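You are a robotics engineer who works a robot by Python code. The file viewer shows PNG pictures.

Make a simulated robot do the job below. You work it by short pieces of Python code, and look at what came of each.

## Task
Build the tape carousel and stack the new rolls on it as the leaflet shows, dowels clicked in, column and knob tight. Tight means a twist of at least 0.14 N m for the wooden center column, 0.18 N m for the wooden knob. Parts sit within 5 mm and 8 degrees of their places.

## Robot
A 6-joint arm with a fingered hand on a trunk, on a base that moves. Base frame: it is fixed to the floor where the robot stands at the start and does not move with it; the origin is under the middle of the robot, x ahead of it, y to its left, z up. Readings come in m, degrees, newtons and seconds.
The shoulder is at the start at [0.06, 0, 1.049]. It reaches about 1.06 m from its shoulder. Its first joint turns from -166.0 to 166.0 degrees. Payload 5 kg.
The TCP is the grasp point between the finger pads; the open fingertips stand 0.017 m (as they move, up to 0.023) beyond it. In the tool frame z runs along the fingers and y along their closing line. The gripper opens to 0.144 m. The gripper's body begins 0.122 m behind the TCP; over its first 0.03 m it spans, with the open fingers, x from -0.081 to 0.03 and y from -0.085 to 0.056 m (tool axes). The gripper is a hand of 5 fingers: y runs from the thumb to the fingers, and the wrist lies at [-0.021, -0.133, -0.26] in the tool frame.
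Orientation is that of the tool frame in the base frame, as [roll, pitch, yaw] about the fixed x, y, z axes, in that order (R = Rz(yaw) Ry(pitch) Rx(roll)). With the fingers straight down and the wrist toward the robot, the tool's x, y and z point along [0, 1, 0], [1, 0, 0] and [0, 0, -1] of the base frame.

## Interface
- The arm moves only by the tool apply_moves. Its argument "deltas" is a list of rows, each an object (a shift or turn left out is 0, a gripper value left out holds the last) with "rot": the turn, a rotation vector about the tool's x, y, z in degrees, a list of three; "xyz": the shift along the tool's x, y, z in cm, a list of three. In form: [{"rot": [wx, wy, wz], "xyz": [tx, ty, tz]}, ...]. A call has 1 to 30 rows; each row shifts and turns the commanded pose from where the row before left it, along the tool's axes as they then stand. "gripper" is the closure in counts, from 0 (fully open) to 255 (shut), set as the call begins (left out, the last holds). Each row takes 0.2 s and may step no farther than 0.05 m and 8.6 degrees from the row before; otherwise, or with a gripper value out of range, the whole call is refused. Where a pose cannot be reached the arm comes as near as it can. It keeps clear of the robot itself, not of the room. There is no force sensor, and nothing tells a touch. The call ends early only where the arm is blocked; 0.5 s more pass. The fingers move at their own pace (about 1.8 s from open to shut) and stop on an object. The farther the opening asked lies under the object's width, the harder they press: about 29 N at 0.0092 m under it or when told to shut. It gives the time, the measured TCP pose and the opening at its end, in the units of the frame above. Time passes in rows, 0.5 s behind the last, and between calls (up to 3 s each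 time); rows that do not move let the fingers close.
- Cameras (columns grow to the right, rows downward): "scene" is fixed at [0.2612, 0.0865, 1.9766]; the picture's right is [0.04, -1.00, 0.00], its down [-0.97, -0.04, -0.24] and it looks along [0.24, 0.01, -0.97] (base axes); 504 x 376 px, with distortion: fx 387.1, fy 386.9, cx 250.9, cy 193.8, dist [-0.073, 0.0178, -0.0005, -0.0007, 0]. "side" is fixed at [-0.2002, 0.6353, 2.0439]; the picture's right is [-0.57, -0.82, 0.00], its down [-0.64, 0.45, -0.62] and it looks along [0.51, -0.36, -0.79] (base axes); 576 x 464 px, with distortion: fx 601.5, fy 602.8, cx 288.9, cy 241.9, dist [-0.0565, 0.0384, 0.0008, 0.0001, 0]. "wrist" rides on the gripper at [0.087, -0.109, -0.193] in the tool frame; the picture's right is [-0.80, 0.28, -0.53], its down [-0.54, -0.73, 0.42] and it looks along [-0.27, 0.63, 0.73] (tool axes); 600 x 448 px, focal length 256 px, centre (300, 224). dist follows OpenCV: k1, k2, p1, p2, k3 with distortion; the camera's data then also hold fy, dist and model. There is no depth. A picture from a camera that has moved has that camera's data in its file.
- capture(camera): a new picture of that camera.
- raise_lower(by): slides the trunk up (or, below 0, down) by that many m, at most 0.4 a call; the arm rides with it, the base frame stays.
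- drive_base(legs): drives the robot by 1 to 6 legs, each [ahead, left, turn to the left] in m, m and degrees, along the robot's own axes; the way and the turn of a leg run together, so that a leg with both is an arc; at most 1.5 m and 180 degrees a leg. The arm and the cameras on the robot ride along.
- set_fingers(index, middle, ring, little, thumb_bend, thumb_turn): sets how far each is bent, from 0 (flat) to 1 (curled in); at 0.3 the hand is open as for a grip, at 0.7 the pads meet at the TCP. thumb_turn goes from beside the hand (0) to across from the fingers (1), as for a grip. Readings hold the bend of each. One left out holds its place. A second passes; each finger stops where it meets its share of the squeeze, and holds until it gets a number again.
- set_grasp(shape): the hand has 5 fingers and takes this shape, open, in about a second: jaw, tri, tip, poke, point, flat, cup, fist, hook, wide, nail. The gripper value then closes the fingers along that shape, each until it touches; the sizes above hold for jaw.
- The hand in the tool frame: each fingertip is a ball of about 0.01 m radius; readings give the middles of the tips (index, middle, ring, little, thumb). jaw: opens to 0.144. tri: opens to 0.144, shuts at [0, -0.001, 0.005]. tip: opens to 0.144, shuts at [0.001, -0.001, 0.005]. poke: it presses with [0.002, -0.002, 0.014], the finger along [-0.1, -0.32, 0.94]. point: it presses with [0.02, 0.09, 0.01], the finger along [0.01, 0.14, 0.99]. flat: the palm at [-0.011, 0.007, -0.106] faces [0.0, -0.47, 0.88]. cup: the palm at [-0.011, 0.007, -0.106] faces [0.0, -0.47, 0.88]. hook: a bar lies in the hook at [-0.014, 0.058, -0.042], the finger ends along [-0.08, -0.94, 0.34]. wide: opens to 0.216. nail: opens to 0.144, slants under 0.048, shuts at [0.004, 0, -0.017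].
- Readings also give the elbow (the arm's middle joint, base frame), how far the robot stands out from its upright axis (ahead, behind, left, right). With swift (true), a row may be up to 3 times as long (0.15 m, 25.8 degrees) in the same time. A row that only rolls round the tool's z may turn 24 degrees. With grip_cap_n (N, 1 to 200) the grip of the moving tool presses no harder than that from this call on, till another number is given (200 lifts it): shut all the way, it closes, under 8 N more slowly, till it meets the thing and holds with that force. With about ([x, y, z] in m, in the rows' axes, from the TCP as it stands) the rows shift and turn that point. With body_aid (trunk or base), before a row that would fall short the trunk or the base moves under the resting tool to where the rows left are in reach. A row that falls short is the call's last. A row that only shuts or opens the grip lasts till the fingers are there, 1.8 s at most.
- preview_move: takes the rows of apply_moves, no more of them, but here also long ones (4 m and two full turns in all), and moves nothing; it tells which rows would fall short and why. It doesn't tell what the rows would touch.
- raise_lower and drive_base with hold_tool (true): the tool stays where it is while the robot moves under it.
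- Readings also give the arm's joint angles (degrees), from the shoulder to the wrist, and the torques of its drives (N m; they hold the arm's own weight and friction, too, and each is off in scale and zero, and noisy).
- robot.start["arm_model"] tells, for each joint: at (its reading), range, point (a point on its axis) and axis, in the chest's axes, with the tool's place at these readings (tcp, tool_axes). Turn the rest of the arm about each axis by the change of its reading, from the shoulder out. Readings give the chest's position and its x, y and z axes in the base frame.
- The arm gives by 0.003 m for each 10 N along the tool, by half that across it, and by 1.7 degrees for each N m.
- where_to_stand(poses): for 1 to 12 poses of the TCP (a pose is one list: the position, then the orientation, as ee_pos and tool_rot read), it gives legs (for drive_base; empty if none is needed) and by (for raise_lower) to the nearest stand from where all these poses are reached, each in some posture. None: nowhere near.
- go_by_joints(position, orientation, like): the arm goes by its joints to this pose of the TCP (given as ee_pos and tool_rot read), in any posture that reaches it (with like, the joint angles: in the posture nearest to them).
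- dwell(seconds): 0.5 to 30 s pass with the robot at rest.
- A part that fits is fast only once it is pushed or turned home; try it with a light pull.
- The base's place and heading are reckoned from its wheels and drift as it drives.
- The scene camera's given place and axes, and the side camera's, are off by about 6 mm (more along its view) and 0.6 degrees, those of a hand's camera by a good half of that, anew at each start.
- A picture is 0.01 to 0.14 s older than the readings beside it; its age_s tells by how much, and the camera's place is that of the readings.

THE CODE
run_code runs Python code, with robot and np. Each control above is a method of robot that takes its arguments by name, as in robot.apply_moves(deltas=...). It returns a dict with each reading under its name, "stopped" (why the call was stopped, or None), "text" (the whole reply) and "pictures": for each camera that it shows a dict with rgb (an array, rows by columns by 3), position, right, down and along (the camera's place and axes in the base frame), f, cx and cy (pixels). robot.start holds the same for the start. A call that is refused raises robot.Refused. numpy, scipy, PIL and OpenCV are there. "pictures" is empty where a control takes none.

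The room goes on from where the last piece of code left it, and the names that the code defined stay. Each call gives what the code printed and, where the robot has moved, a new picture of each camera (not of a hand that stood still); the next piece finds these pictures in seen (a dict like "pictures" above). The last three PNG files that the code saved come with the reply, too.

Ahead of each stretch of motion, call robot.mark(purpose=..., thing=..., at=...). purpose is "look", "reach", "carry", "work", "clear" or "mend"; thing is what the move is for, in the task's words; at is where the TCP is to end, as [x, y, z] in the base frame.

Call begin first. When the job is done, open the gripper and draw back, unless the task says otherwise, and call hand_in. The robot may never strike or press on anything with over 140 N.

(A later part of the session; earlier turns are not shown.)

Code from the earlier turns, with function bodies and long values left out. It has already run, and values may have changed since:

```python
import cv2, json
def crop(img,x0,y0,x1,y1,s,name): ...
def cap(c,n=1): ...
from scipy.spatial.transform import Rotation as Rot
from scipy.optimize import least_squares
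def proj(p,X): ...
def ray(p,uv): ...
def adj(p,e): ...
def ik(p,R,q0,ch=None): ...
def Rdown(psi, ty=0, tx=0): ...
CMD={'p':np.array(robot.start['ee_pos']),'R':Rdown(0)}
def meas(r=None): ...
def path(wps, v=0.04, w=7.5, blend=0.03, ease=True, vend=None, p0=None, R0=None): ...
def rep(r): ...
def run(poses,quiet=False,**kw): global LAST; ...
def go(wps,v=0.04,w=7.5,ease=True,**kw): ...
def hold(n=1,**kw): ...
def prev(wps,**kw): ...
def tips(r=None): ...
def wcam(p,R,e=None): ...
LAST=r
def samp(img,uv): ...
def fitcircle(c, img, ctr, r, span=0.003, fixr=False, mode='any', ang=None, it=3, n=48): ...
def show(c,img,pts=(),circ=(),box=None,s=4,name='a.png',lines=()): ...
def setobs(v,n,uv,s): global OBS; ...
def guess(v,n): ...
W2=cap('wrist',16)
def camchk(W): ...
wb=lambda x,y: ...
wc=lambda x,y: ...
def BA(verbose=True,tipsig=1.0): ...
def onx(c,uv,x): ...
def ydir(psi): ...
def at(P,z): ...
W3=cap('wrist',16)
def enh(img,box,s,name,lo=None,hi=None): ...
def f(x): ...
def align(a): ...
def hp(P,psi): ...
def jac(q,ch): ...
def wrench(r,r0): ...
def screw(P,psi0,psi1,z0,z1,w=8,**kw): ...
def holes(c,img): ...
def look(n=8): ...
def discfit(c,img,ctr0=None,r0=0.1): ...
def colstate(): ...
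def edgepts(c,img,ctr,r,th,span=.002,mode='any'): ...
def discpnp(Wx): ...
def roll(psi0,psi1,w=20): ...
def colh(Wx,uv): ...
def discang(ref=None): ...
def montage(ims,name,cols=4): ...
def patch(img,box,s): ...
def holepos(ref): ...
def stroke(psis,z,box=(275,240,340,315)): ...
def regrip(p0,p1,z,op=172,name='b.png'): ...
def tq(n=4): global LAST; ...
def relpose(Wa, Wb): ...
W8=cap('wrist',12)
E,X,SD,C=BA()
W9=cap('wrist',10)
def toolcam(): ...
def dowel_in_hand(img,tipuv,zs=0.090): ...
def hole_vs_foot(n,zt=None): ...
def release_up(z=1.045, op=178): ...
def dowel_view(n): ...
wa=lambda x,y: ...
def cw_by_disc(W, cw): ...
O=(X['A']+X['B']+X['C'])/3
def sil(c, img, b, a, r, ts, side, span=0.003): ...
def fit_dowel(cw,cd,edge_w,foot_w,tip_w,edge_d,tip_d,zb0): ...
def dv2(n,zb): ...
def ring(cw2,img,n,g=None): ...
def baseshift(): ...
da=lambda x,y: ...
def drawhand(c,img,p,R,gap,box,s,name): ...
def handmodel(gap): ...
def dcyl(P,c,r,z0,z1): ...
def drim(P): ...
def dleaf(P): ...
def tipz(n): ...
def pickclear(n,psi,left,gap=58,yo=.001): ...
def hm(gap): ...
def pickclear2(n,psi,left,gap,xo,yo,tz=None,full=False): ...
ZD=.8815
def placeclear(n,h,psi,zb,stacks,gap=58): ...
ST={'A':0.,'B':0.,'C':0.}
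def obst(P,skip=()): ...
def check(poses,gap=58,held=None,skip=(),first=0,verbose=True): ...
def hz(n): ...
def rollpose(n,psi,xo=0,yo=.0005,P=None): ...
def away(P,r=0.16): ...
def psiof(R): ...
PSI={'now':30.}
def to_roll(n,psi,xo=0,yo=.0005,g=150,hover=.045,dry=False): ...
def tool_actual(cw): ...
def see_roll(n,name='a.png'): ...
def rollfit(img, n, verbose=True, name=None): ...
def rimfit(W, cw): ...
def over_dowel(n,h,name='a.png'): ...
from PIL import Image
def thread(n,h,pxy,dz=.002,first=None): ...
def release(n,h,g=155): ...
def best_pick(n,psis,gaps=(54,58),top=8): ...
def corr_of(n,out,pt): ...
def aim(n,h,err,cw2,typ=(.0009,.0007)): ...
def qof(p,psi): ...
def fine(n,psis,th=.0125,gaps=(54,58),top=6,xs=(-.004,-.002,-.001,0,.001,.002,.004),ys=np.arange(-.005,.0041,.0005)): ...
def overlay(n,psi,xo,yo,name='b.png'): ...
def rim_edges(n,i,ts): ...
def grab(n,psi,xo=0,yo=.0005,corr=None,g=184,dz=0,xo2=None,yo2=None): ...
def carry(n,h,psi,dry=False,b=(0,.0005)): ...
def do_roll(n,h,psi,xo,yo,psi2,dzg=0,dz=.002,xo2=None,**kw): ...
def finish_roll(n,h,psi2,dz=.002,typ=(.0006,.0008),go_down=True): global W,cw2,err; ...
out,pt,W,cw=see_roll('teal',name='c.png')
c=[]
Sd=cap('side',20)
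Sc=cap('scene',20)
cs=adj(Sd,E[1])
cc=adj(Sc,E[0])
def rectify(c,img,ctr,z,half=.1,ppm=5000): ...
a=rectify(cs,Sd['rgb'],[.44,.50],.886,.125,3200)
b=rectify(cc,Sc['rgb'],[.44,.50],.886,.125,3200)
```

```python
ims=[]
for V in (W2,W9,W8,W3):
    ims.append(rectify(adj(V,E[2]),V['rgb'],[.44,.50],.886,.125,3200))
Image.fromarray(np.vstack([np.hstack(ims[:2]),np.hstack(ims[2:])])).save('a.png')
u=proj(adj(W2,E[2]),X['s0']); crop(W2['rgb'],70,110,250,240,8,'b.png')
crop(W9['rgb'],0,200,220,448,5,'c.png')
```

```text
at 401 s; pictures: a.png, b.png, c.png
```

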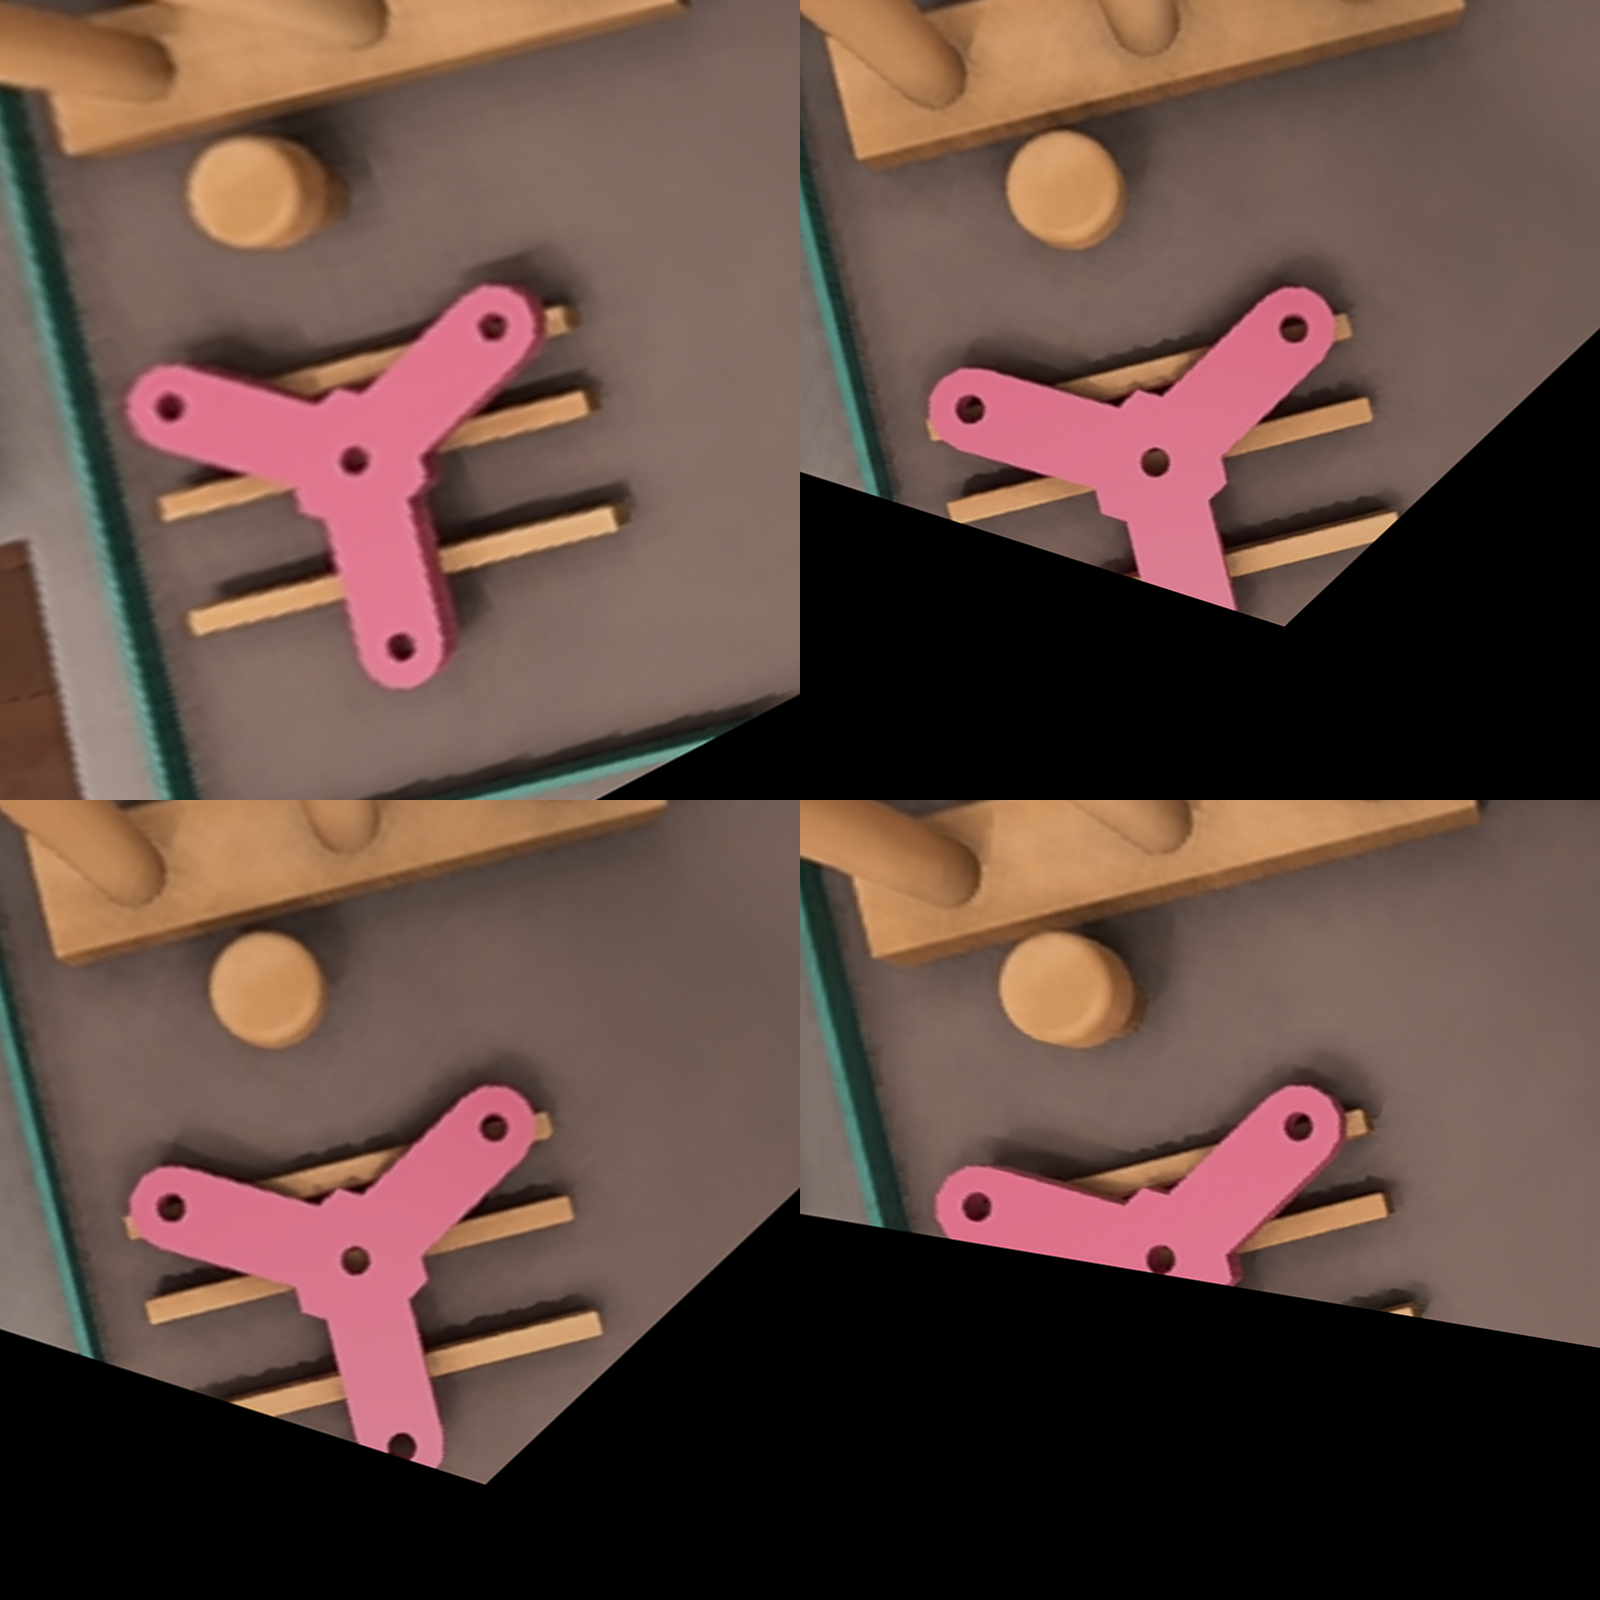

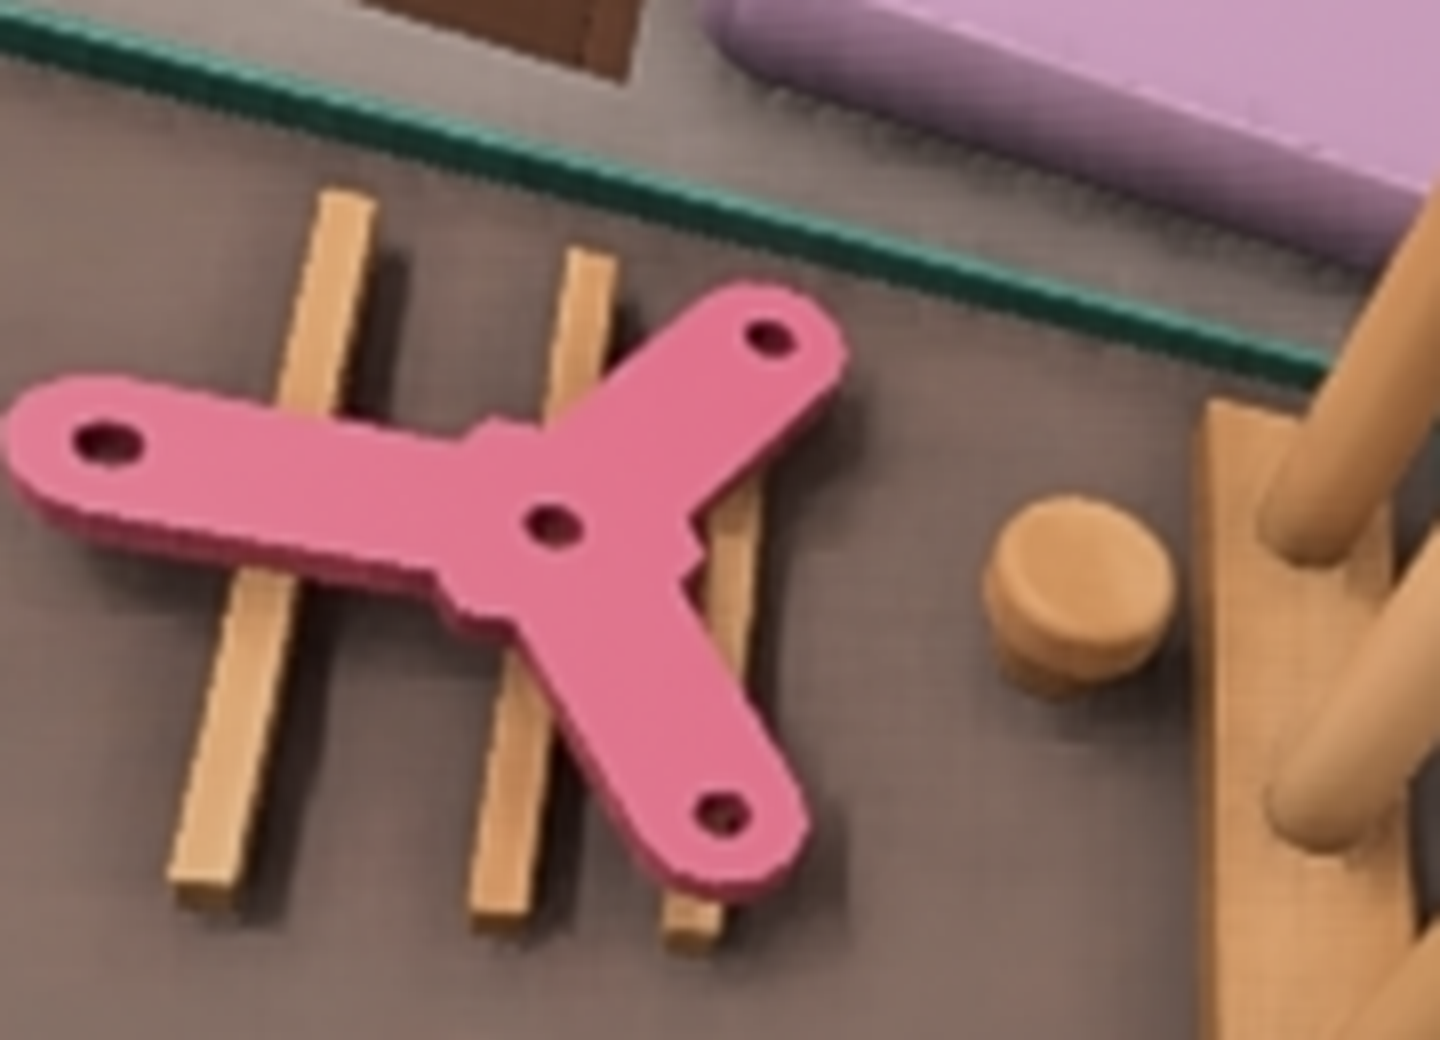

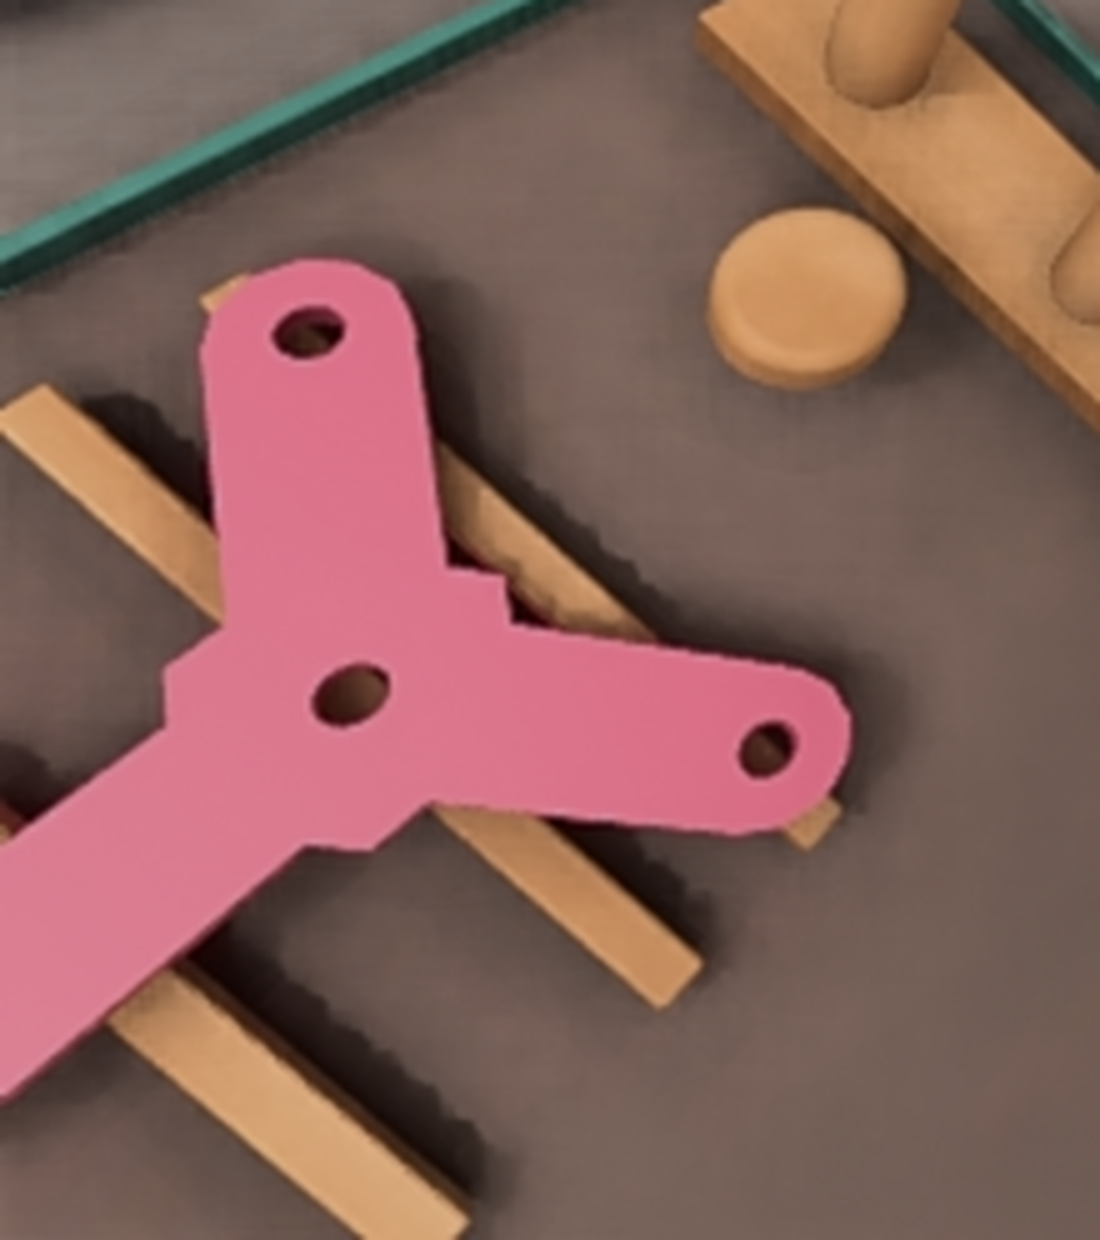

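```python
def unrect(c,px,py,ctr=(.44,.50),half=.125,ppm=3200,z=.886):
    return proj(c,np.array([ctr[0]-(py/ppm-half),ctr[1]-(px/ppm-half),z]))
c2_,c9_,c8_,c3_=[adj(V,E[2]) for V in (W2,W9,W8,W3)]
def tri2(obs):
    A=np.zeros((3,3)); b=np.zeros(3)
    for c,u in obs:
        d=ray(c,np.array(u)); d=np.ravel(d); d=d/np.linalg.norm(d); M=np.eye(3)-np.outer(d,d); A+=M; b+=M@c['position']
    return np.linalg.solve(A,b)
for nm,o in {'stick2 end':[(c2_,(588,403)),(c9_,(570,409)),(c8_,(571,407)),(c3_,(588,404))],'s2 hole':[(c2_,(493,326)),(c9_,(494,328)),(c8_,(494,327)),(c3_,(498,326))],'s0':[(c2_,(354,460)),(c9_,(355,462)),(c8_,(356,460))],'stick3 end':[(c2_,(566,318)),(c9_,(550,325)),(c8_,(551,325)),(c3_,(565,321))]}.items():
    print(nm,tri2([(c,unrect(c,*p)) for c,p in o]))
for P,psi in (([.405,.51,.887],14),([.405,.51,.93],14),([.457,.145,1.004],17),([.457,.145,1.04],17),([.43,.33,1.05],15)): print(P,qof(np.array(P),psi))
tc=toolcam()
print(proj(tc,np.array([[0,24.6,0],[52,54.6,0],[-52,54.6,0],[0,-35.4,0]])/1000))
_=show(tc,W['rgb'],circ=[(np.array(p)/1000,.0045) for p in [[0,24.6,0],[52,54.6,0],[-52,54.6,0],[0,-35.4,0]]],box=(170,150,430,380),s=4)
```

```text
stick2 end [0.4377 0.4455 0.8742]
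s2 hole [0.4629 0.4705 0.8853]
s0 [0.4211 0.5138 0.8868]
stick3 end [0.4647 0.4522 0.8755]
[0.405, 0.51, 0.887] (array([-64.,  20.,   0., 108., -61.,  44.,  75.]), np.float64(0.0))
[0.405, 0.51, 0.93] (array([-64.,  17.,   0., 106., -57.,  48.,  68.]), np.float64(0.0))
[0.457, 0.145, 1.004] (array([-17., -23.,   0., 137.,  -9.,  35.,  -9.]), np.float64(0.0))
[0.457, 0.145, 1.04] (array([-17., -25.,   0., 133., -11.,  41., -10.]), np.float64(0.0))
[0.43, 0.33, 1.05] (array([-48., -12.,   0., 120., -42.,  50.,  36.]), np.float64(0.0))
[[307.6278 256.625 ]
 [274.7101 206.65  ]
 [351.7026 258.382 ]
 [288.693  314.0732]]
a.png origin 170 150 scale 4
at 401 s; pictures: a.png
```

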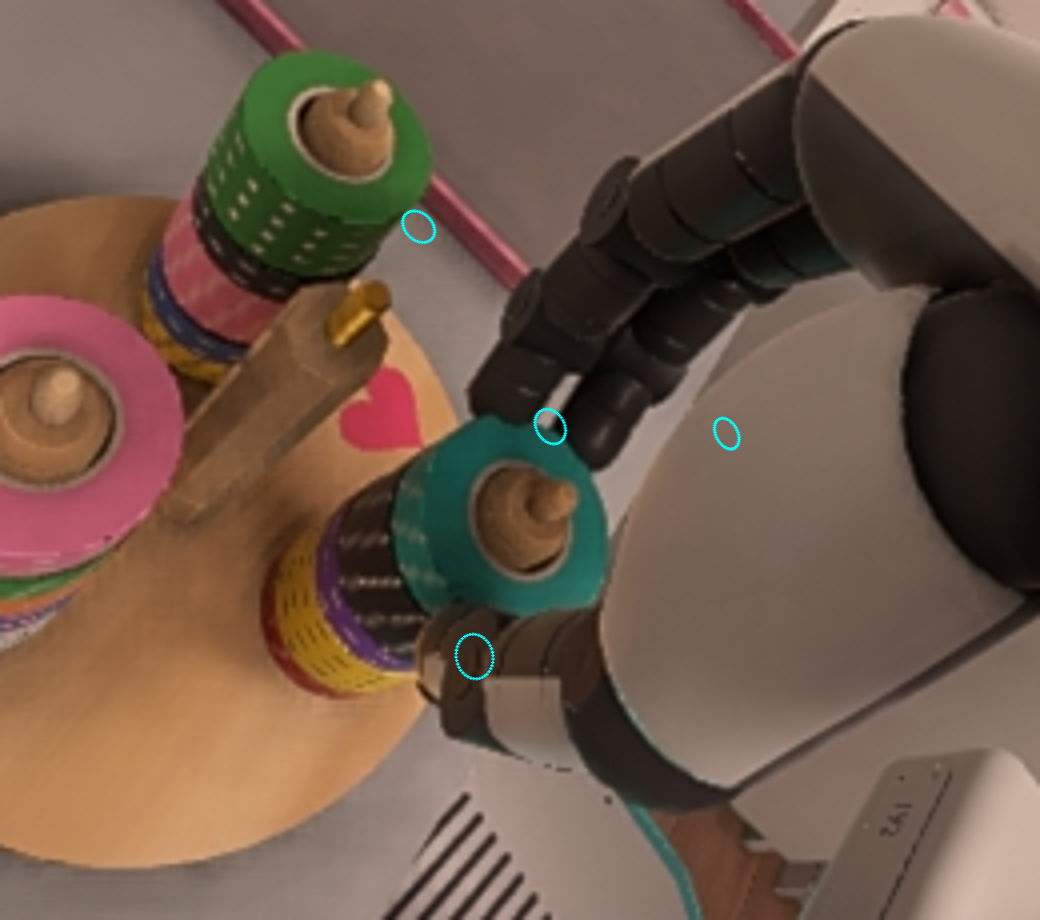

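```python
ud=np.array([np.cos(np.radians(14)),np.sin(np.radians(14)),0])
pg=at(X['s0']-.019*ud,.8875); p0=CMD['p'].copy()
wp=[(at(p0,1.04),Rdown(-62),.03),(np.array([.412,.31,1.045]),Rdown(-15)),(pg+[0,0,.055],Rdown(14),.035),(pg+[0,0,.04],Rdown(14),.015)]
ps=path(wp,w=8)
ST['C']+=.015; cl=check(ps,gap=124,skip=('sC',)); ST['C']-=.015
assert cl>5
release('teal','C',152)
robot.mark(purpose='reach',thing='pink top plate',at=pg.tolist())
run(ps,gripper=36); PSI['now']=14; tips()
W=cap('wrist',12); cw=adj(W,E[2]); crop(W['rgb'],150,130,430,400,4,'a.png')
Image.fromarray(rectify(cw,W['rgb'],[.44,.50],.886,.125,4000)).save('b.png')
```

```text
clear [('col', (10.2, 4)), ('A', (18.5, 6)), ('sB', (30.1, 0)), ('C', (32.8, 4))] rows 17
t 402.2 pos [0.4245 0.1341 0.9906] err mm [0.3 0.9 2. ] deg [-0.09 -0.05 -0.1 ] gap 0.0561 stop None
t 406.0 pos [0.4023 0.51   0.9297] err mm [-0.4  1.   2.2] deg [ 0.24  0.27 -0.2 ] gap 0.1266 stop None
tips
[[ 13.   71.6   5.6]
 [-11.8  72.6   5.3]
 [-35.3 -10.  -79.6]
 [-51.8 -12.1 -88.7]
 [  0.3 -74.4   5.6]]
bend
[0.35, 0.36, 0.95, 0.96, 0.35, 0.98]
q
[-64.2, 16.4, 0.0, 105.8, -56.9, 48.0, 67.9]
tq
[-0.52, -23.24, 0.16, -15.82, -1.75, -1.08, -0.09]
chest
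[0.0007, 0.0015, 1.0485]
at 406 s; pictures: scene, wrist, side, a.png, b.png
```

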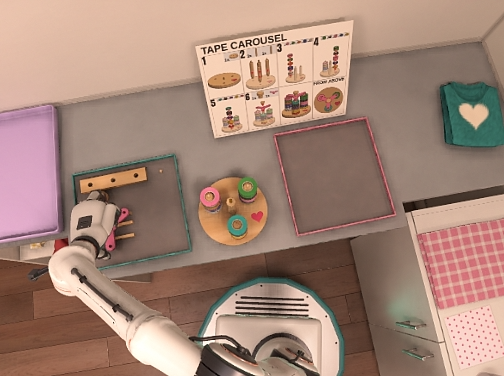

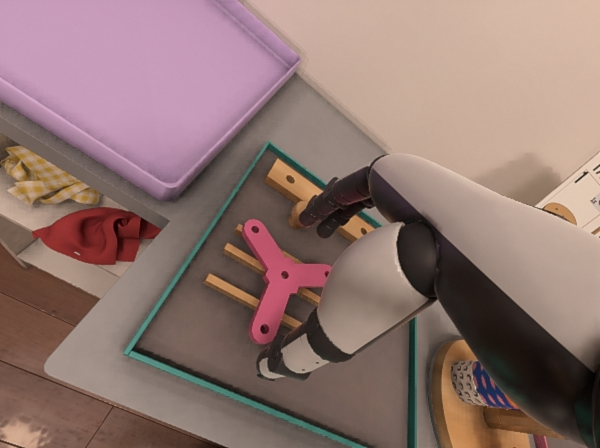

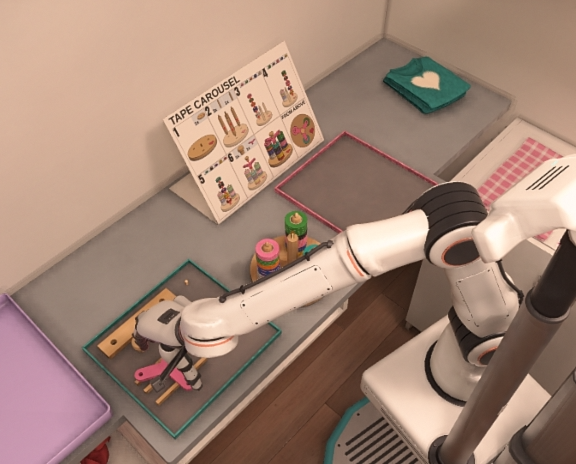

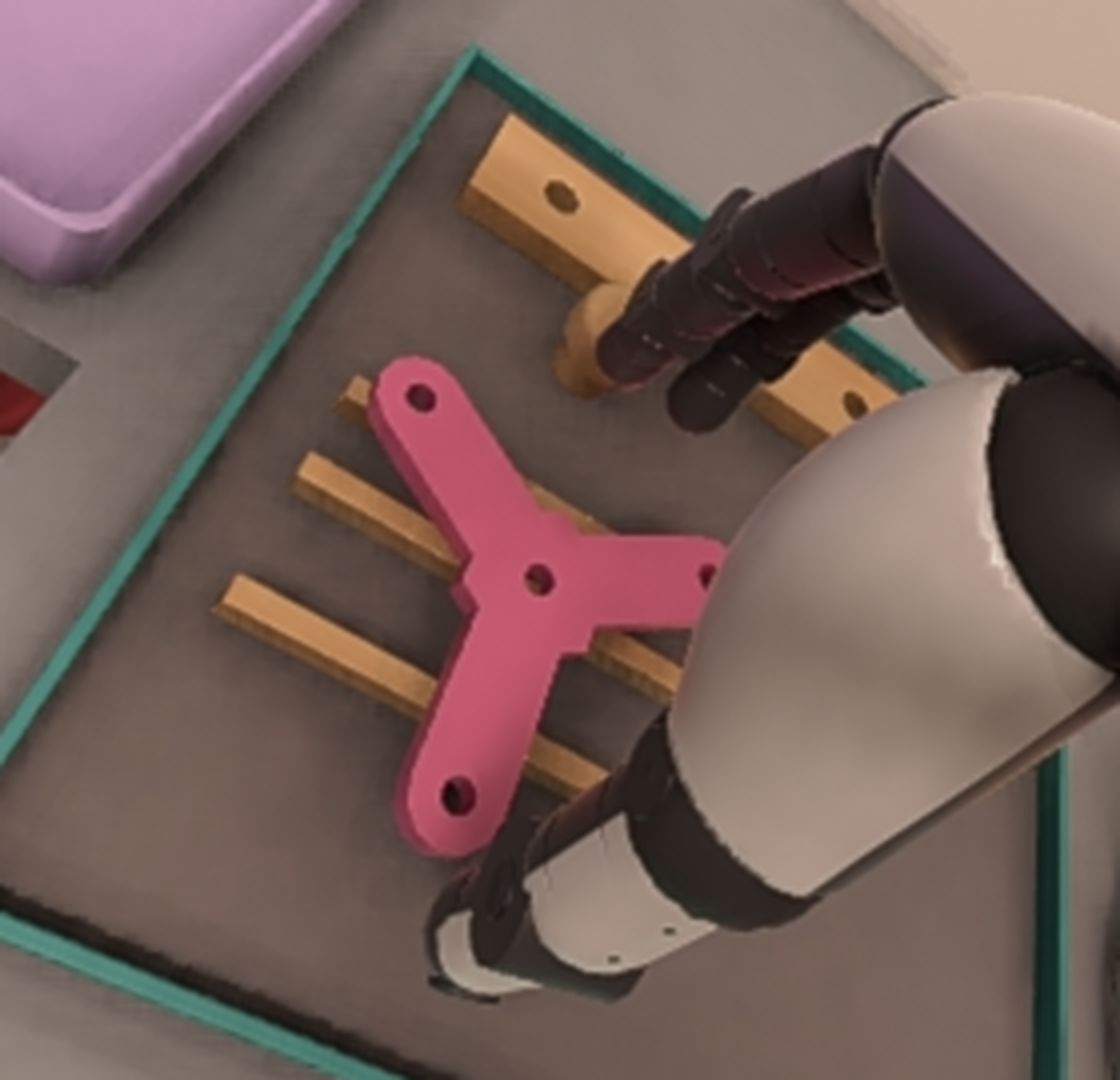

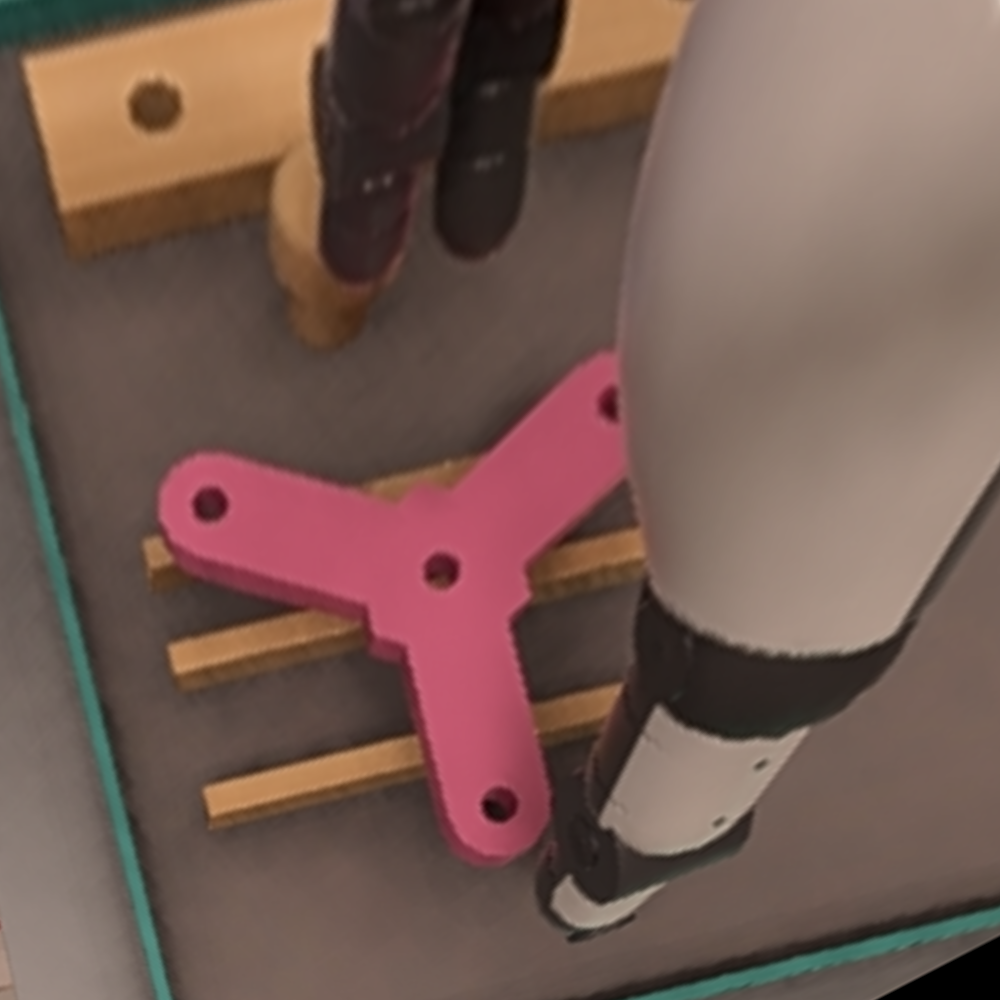

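```python
def holes(c,img,pts,r=.0045):
    U=[]
    for P in pts:
        ctr,rr,res,ok=fitcircle(c,img,P,r,span=.003,mode='up',it=4); U.append((ctr,rr,res))
    return U
Hs=holes(cw,W['rgb'],[at(X[k],.8858) for k in('s0','s1','s3')])
for k,(ctr,rr,res) in zip(('s0','s1','s3'),Hs): print(k,ctr,np.round((ctr-X[k])[:2]*1000,1),round(rr*1000,2),round(res,2))
d=[Hs[i][0]-Hs[0][0] for i in (1,2)]; print([np.linalg.norm(v) for v in d],np.linalg.norm(d[0]-d[1])/3**.5,[np.degrees(np.arctan2(v[1],v[0])) for v in d])
def outline(c0,ang,z,n=14):
    P=[]
    for k in range(3):
        a=np.radians(ang+120*k); e=np.array([np.cos(a),np.sin(a),0]); f=np.array([-e[1],e[0],0])
        for s in np.linspace(.016,.06,n): P+= [c0+e*s+f*.013,c0+e*s-f*.013]
        for t in np.linspace(-np.pi/2,np.pi/2,12): P.append(c0+e*.06+.013*(e*np.cos(t)+f*np.sin(t)))
    P=np.array(P); P[:,2]=z; return P
ang=np.degrees(np.arctan2(d[0][1],d[0][0]))
im=show(cw,W['rgb'],circ=[(p,1e-5) for p in outline(Hs[0][0],ang,.8858)]+[(p,1e-5) for p in outline(Hs[0][0],ang,.8858-.008)]+[(at(X['knob'],.896),.0175)],box=(225,190,345,360),s=7,name='a.png')
tc=toolcam(); H=hm(126)
im=np.array(Image.fromarray(W['rgb'][140:260,270:400]).resize((1040,960),Image.BICUBIC))
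for s in H[:26:2]:
    u=(proj(tc,s[:3])-[270,140])*8; rr=s[3]/((s[:3]-tc['position'])@tc['along'])*255.6*8; cv2.circle(im,(int(u[0]),int(u[1])),int(rr),(0,255,255),1)
Image.fromarray(im).save('b.png')
```

```text
s0 [0.4223 0.5146 0.8858] [1.1 1. ] 4.53 0.06
s1 [0.439  0.5724 0.8858] [1.4 1.2] 4.39 0.05
s3 [0.3639 0.5    0.8858] [1.2 1. ] 4.51 0.05
[np.float64(0.060205031923884926), np.float64(0.06020576687590588)] 0.060232010877646604 [np.float64(73.89300538447621), np.float64(-166.01920663201187)]
a.png origin 225 190 scale 7
at 406 s; pictures: a.png, b.png
```

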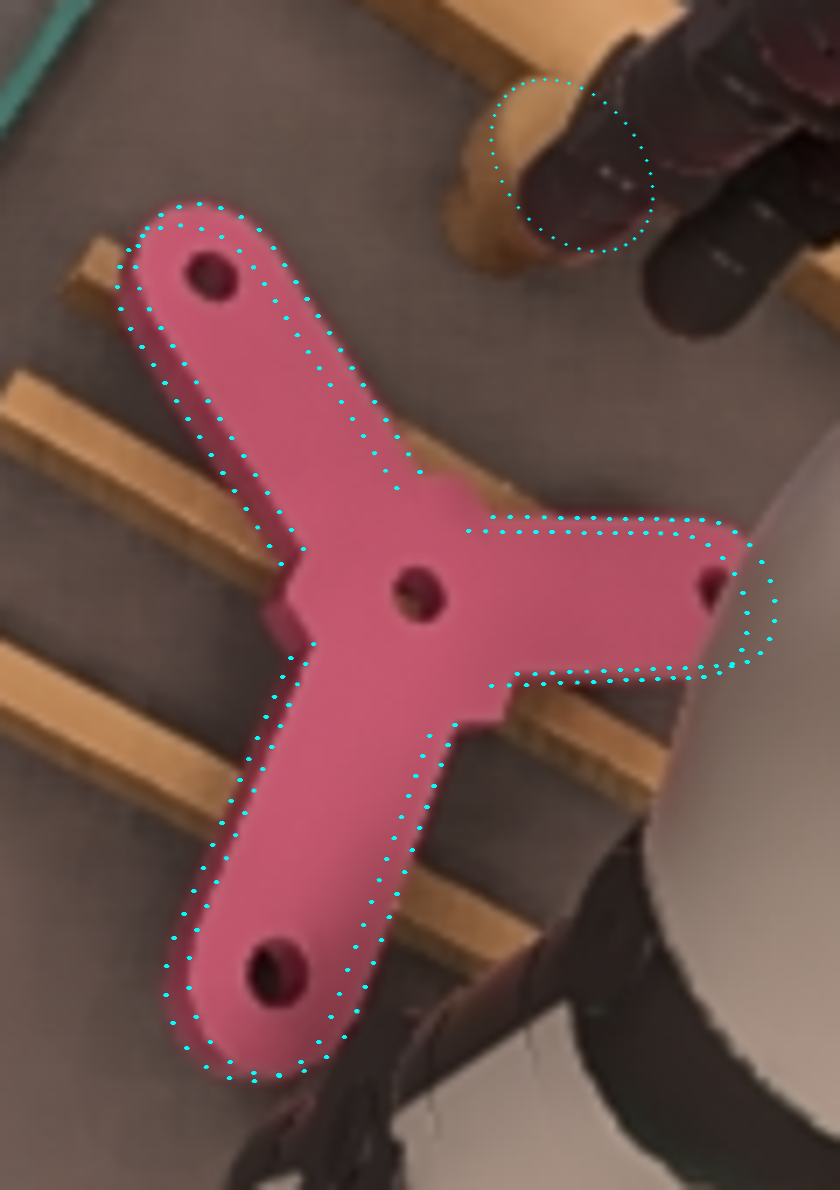

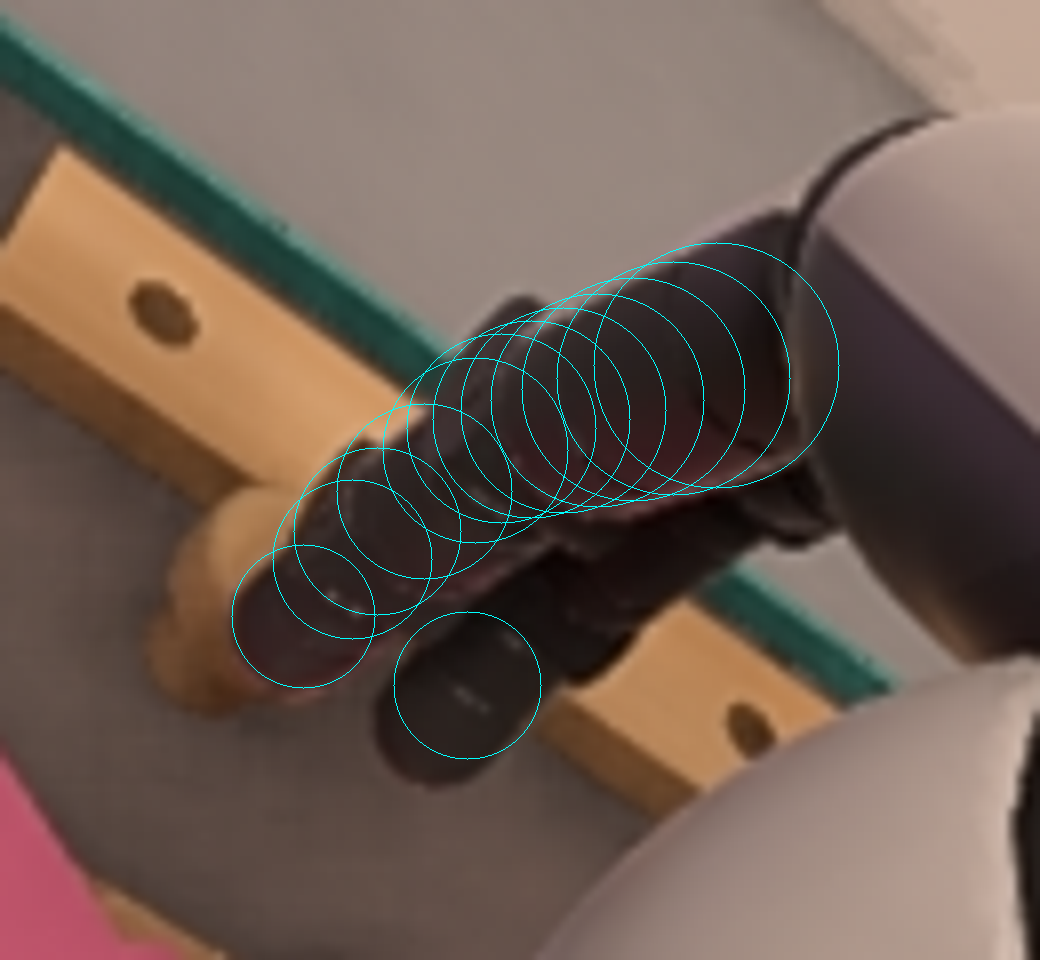

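```python
def platefit(img,guess,ang0,verbose=True,name=None,use=(0,1,3)):
    # pose of the plate's top face in the tool frame from its holes; guess: hub position, ang0: heading (tool frame) of the arm at the thumb
    c=toolcam(); th=np.radians(np.arange(0,360,7.5))
    def pts(x):
        Rm=Rot.from_rotvec([x[4],x[5],0]).as_matrix()@Rot.from_euler('z',x[3]).as_matrix()
        loc=np.array([[0,0,0]]+[[.06*np.cos(a),.06*np.sin(a),0] for a in np.radians([120,240,0])]); return x[:3]+loc@Rm.T,Rm
    x=np.r_[guess,np.radians(ang0),0,0]
    for it in range(3):
        P,Rm=pts(x); U={}
        for i in use:
            ctr,rr,res,ok=fitcircle(c,img,P[i],.0045,span=.0035 if it==0 else .002,mode='up',it=4); U[i]=(proj(c,ctr),rr,res)
        def f(x):
            P,_=pts(x); return np.r_[np.concatenate([(proj(c,P[i])-U[i][0])/.08 for i in use]),x[4:6]/.02]
        s=least_squares(f,x,x_scale=[.001]*3+[.01]*3); x=s.x
    if verbose: print('hub',np.round(x[:3]*1000,2),'heading',round(np.degrees(x[3]),2),'tilt',np.round(np.degrees(x[4:6]),2),'cost',round(s.cost,2),[(round(U[i][1]*1000,2),round(U[i][2],2)) for i in use])
    return x,pts(x)
pt,Rt=tool_actual(cw); x,(P,Rm)=platefit(W['rgb'],Rt.T@(Hs[0][0]-pt),-90)
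print(P*1000, 'hand-cmd',(pt-CMD['p'])*1000)
R=Rdown(14); e=meas()[0]-CMD['p']
hub=CMD['p']+R@x[:3]+np.array([0,0,.0007])     # in command terms; the arm's error in height shrinks a little on the way down
pa=hub-.0205*ud; pa[2]=hub[2]-.0022+.0054; pb=pa+.004*ud
print(pa,pg)
```

```text
hub [-0.5  17.39 42.71] heading -90.27 tilt [-0.18  0.12] cost 0.03 [(np.float64(4.51), np.float64(0.09)), (np.float64(4.38), np.float64(0.05)), (np.float64(4.5), np.float64(0.05))]
[[ -0.5011  17.3853  42.7122]
 [ 51.6031  47.1362  42.5113]
 [-52.3186  47.6335  42.7201]
 [ -0.7878 -42.6137  42.9053]] hand-cmd [2.2248 2.0733 1.7229]
[0.3998 0.5078 0.8887] [0.4027 0.509  0.8875]
at 406 s; pictures: none, as the robot has not moved
```

```python
pa=pa+[.0003,.0003,-.0003]; pb=pa+.004*ud
robot.mark(purpose='reach',thing='pink top plate',at=pb.tolist())
go([(pa+[0,0,.016],R,.012),(pa,R,.006),(pb,R,.002)],gripper=64); print(np.array(LAST['fingertips'])[[0,1,4]]*1000)
W=cap('wrist',8); x,_=platefit(W['rgb'],[0,.0175,.0032],-90); crop(W['rgb'],220,150,400,380,4.5,'a.png')
T=np.array(LAST['fingertips'])[[0,1,4]]
if abs(x[0])<.003 and .0008<T[:,2].mean()-x[2]<.0055:
    hold(1,gripper=97); print(np.array(LAST['fingertips'])[[0,1,4]]*1000)
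    W=cap('wrist',8); x,_=platefit(W['rgb'],[0,.0245,.0032],-90); crop(W['rgb'],220,150,400,380,4.5,'b.png')
```

```text
t 408.2 pos [0.4049 0.5107 0.8894] err mm [0.9 1.7 1. ] deg [ 0.15  0.24 -0.3 ] gap 0.1095 stop None
[[ 12.9  64.1   5.9]
 [-11.9  64.4   6.7]
 [  0.3 -65.4   4.5]]
hub [-0.8  18.88  3.21] heading -90.26 tilt [ 0.04 -0.34] cost 0.05 [(np.float64(4.46), np.float64(0.1)), (np.float64(4.43), np.float64(0.12)), (np.float64(4.48), np.float64(0.05))]
t 409.3 pos [0.4051 0.5106 0.8893] err mm [1.1 1.6 0.9] deg [ 0.15  0.24 -0.3 ] gap 0.0917 stop None
[[ 11.9  55.3   6.3]
 [-12.1  54.6   5.4]
 [ -0.2 -57.4   4.3]]
hub [-0.42 24.13  2.92] heading -90.41 tilt [ 0.31 -0.38] cost 0.11 [(np.float64(4.44), np.float64(0.1)), (np.float64(4.47), np.float64(0.06)), (np.float64(4.48), np.float64(0.05))]
at 409 s; pictures: scene, wrist, side, a.png, b.png
```

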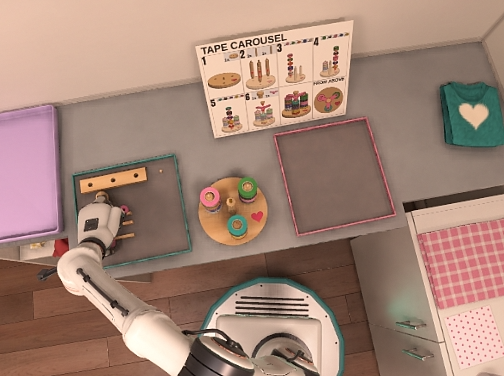

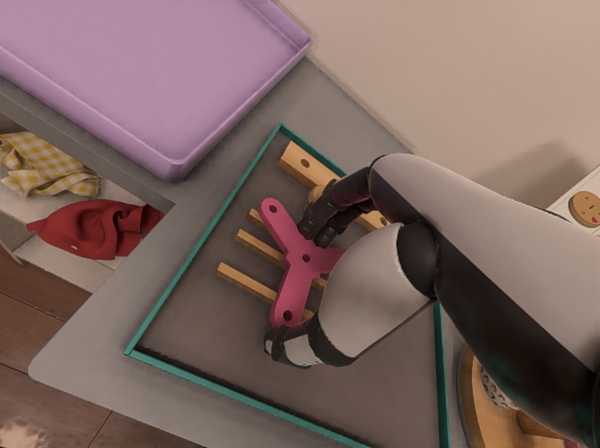

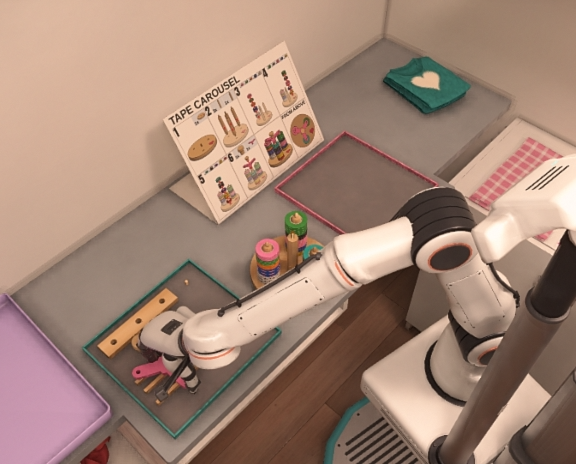

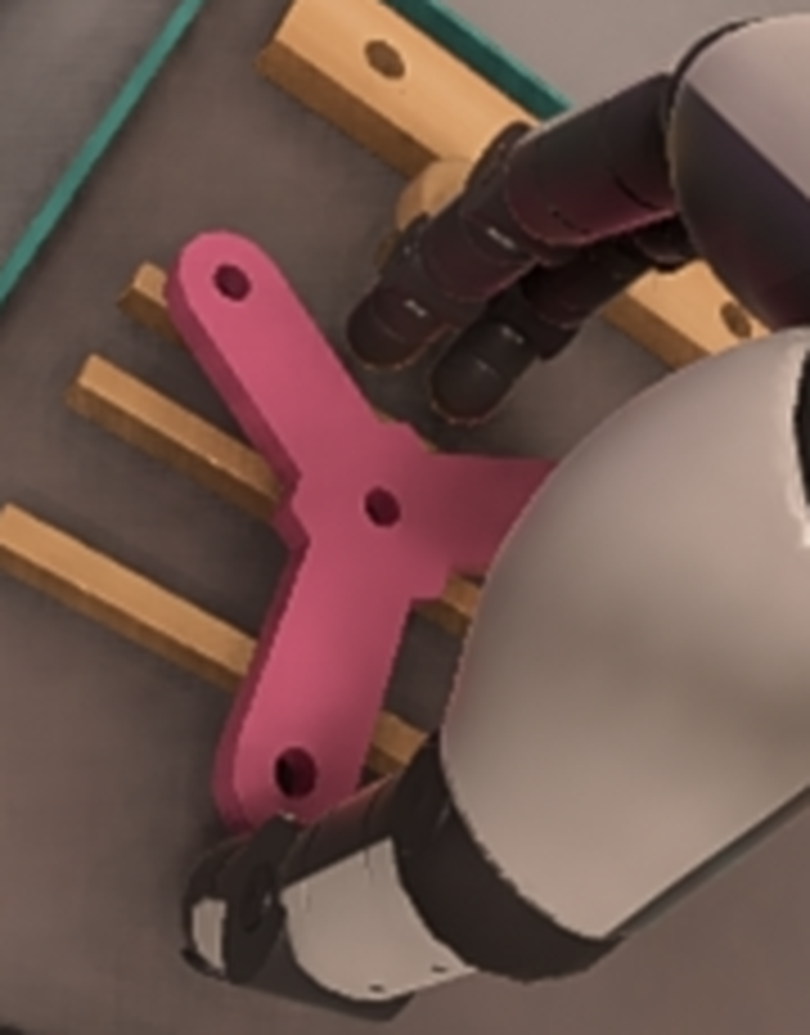

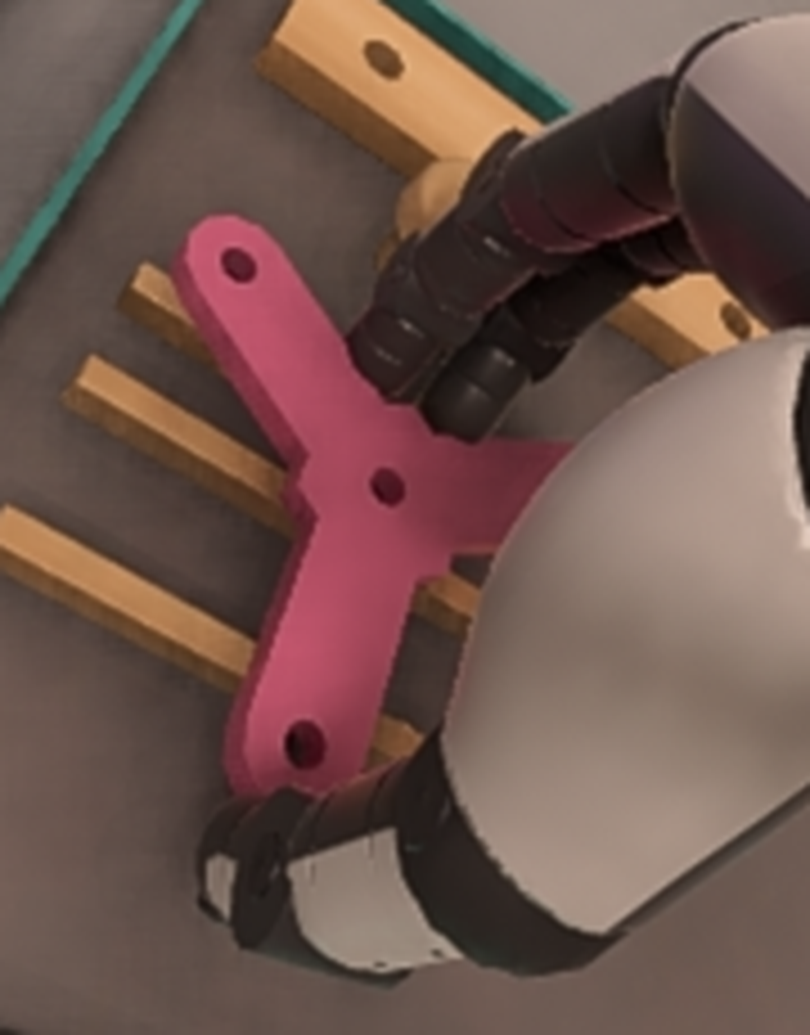

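```python
XP=x.copy(); psiP=197.3-180+(np.degrees(XP[3])+90); print(psiP)
Rp=Rdown(psiP); pe=at(O-[.0008,.0008,0],ZD+.135+.006+.008)-Rp@XP[:3]; p0=CMD['p'].copy(); print(pe)
wp=[(at(p0,.925),R,.015),(np.array([.43,.37,1.052]),Rdown(15.5),.035),(pe+[0,0,.016],Rp,.035),(pe,Rp,.008)]
ps=path(wp)
cl=check(ps,gap=92,first=2)
# the plate itself
loc=outline(np.zeros(3),-90,0)+XP[:3]+[0,0,.008]; best=9
for p,Rr in ps[3:]:
    Pw=p+loc@Rr.T; best=min(best,min(v.min() for v in obst(Pw).values()))
print('plate clearance',best)
assert cl>3 and best>.004
robot.mark(purpose='carry',thing='pink top plate',at=(pe-[0,0,.026]).tolist()); run(ps); PSI['now']=psiP
W=cap('wrist',16); cw=adj(W,E[2]); x,_=platefit(W['rgb'],XP[:3],-90); crop(W['rgb'],170,170,430,448,4,'a.png'); tips()
```

```text
16.89180891278407
[0.4572 0.1456 1.0334]
clear [('C', (16.8, 18)), ('col', (21.8, 18)), ('A', (24.9, 14)), ('table', (28.7, 2))] rows 19
plate clearance 0.014401219261538705
t 413.6 pos [0.4575 0.1469 1.0337] err mm [0.3 1.3 0.3] deg [-0.29 -0.09 -0.39] gap 0.0888 stop None
hub [-1.08 25.17  3.5 ] heading -90.8 tilt [ 0.13 -0.54] cost 0.13 [(np.float64(4.46), np.float64(0.07)), (np.float64(4.43), np.float64(0.1)), (np.float64(4.64), np.float64(0.09))]
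tips
[[ 13.2  55.    5.8]
 [-11.9  54.4   5.8]
 [-35.2  -8.9 -84.8]
 [-52.6 -11.4 -92.2]
 [ -0.4 -58.    3.8]]
bend
[0.46, 0.46, 0.98, 0.98, 0.45, 0.99]
q
[-17.8, -24.8, 0.0, 132.9, -12.1, 40.5, -8.2]
tq
[-0.59, -8.65, 0.39, -17.01, -0.13, -2.2, -0.04]
chest
[0.0002, 0.0002, 1.049]
at 414 s; pictures: scene, wrist, side, a.png
```

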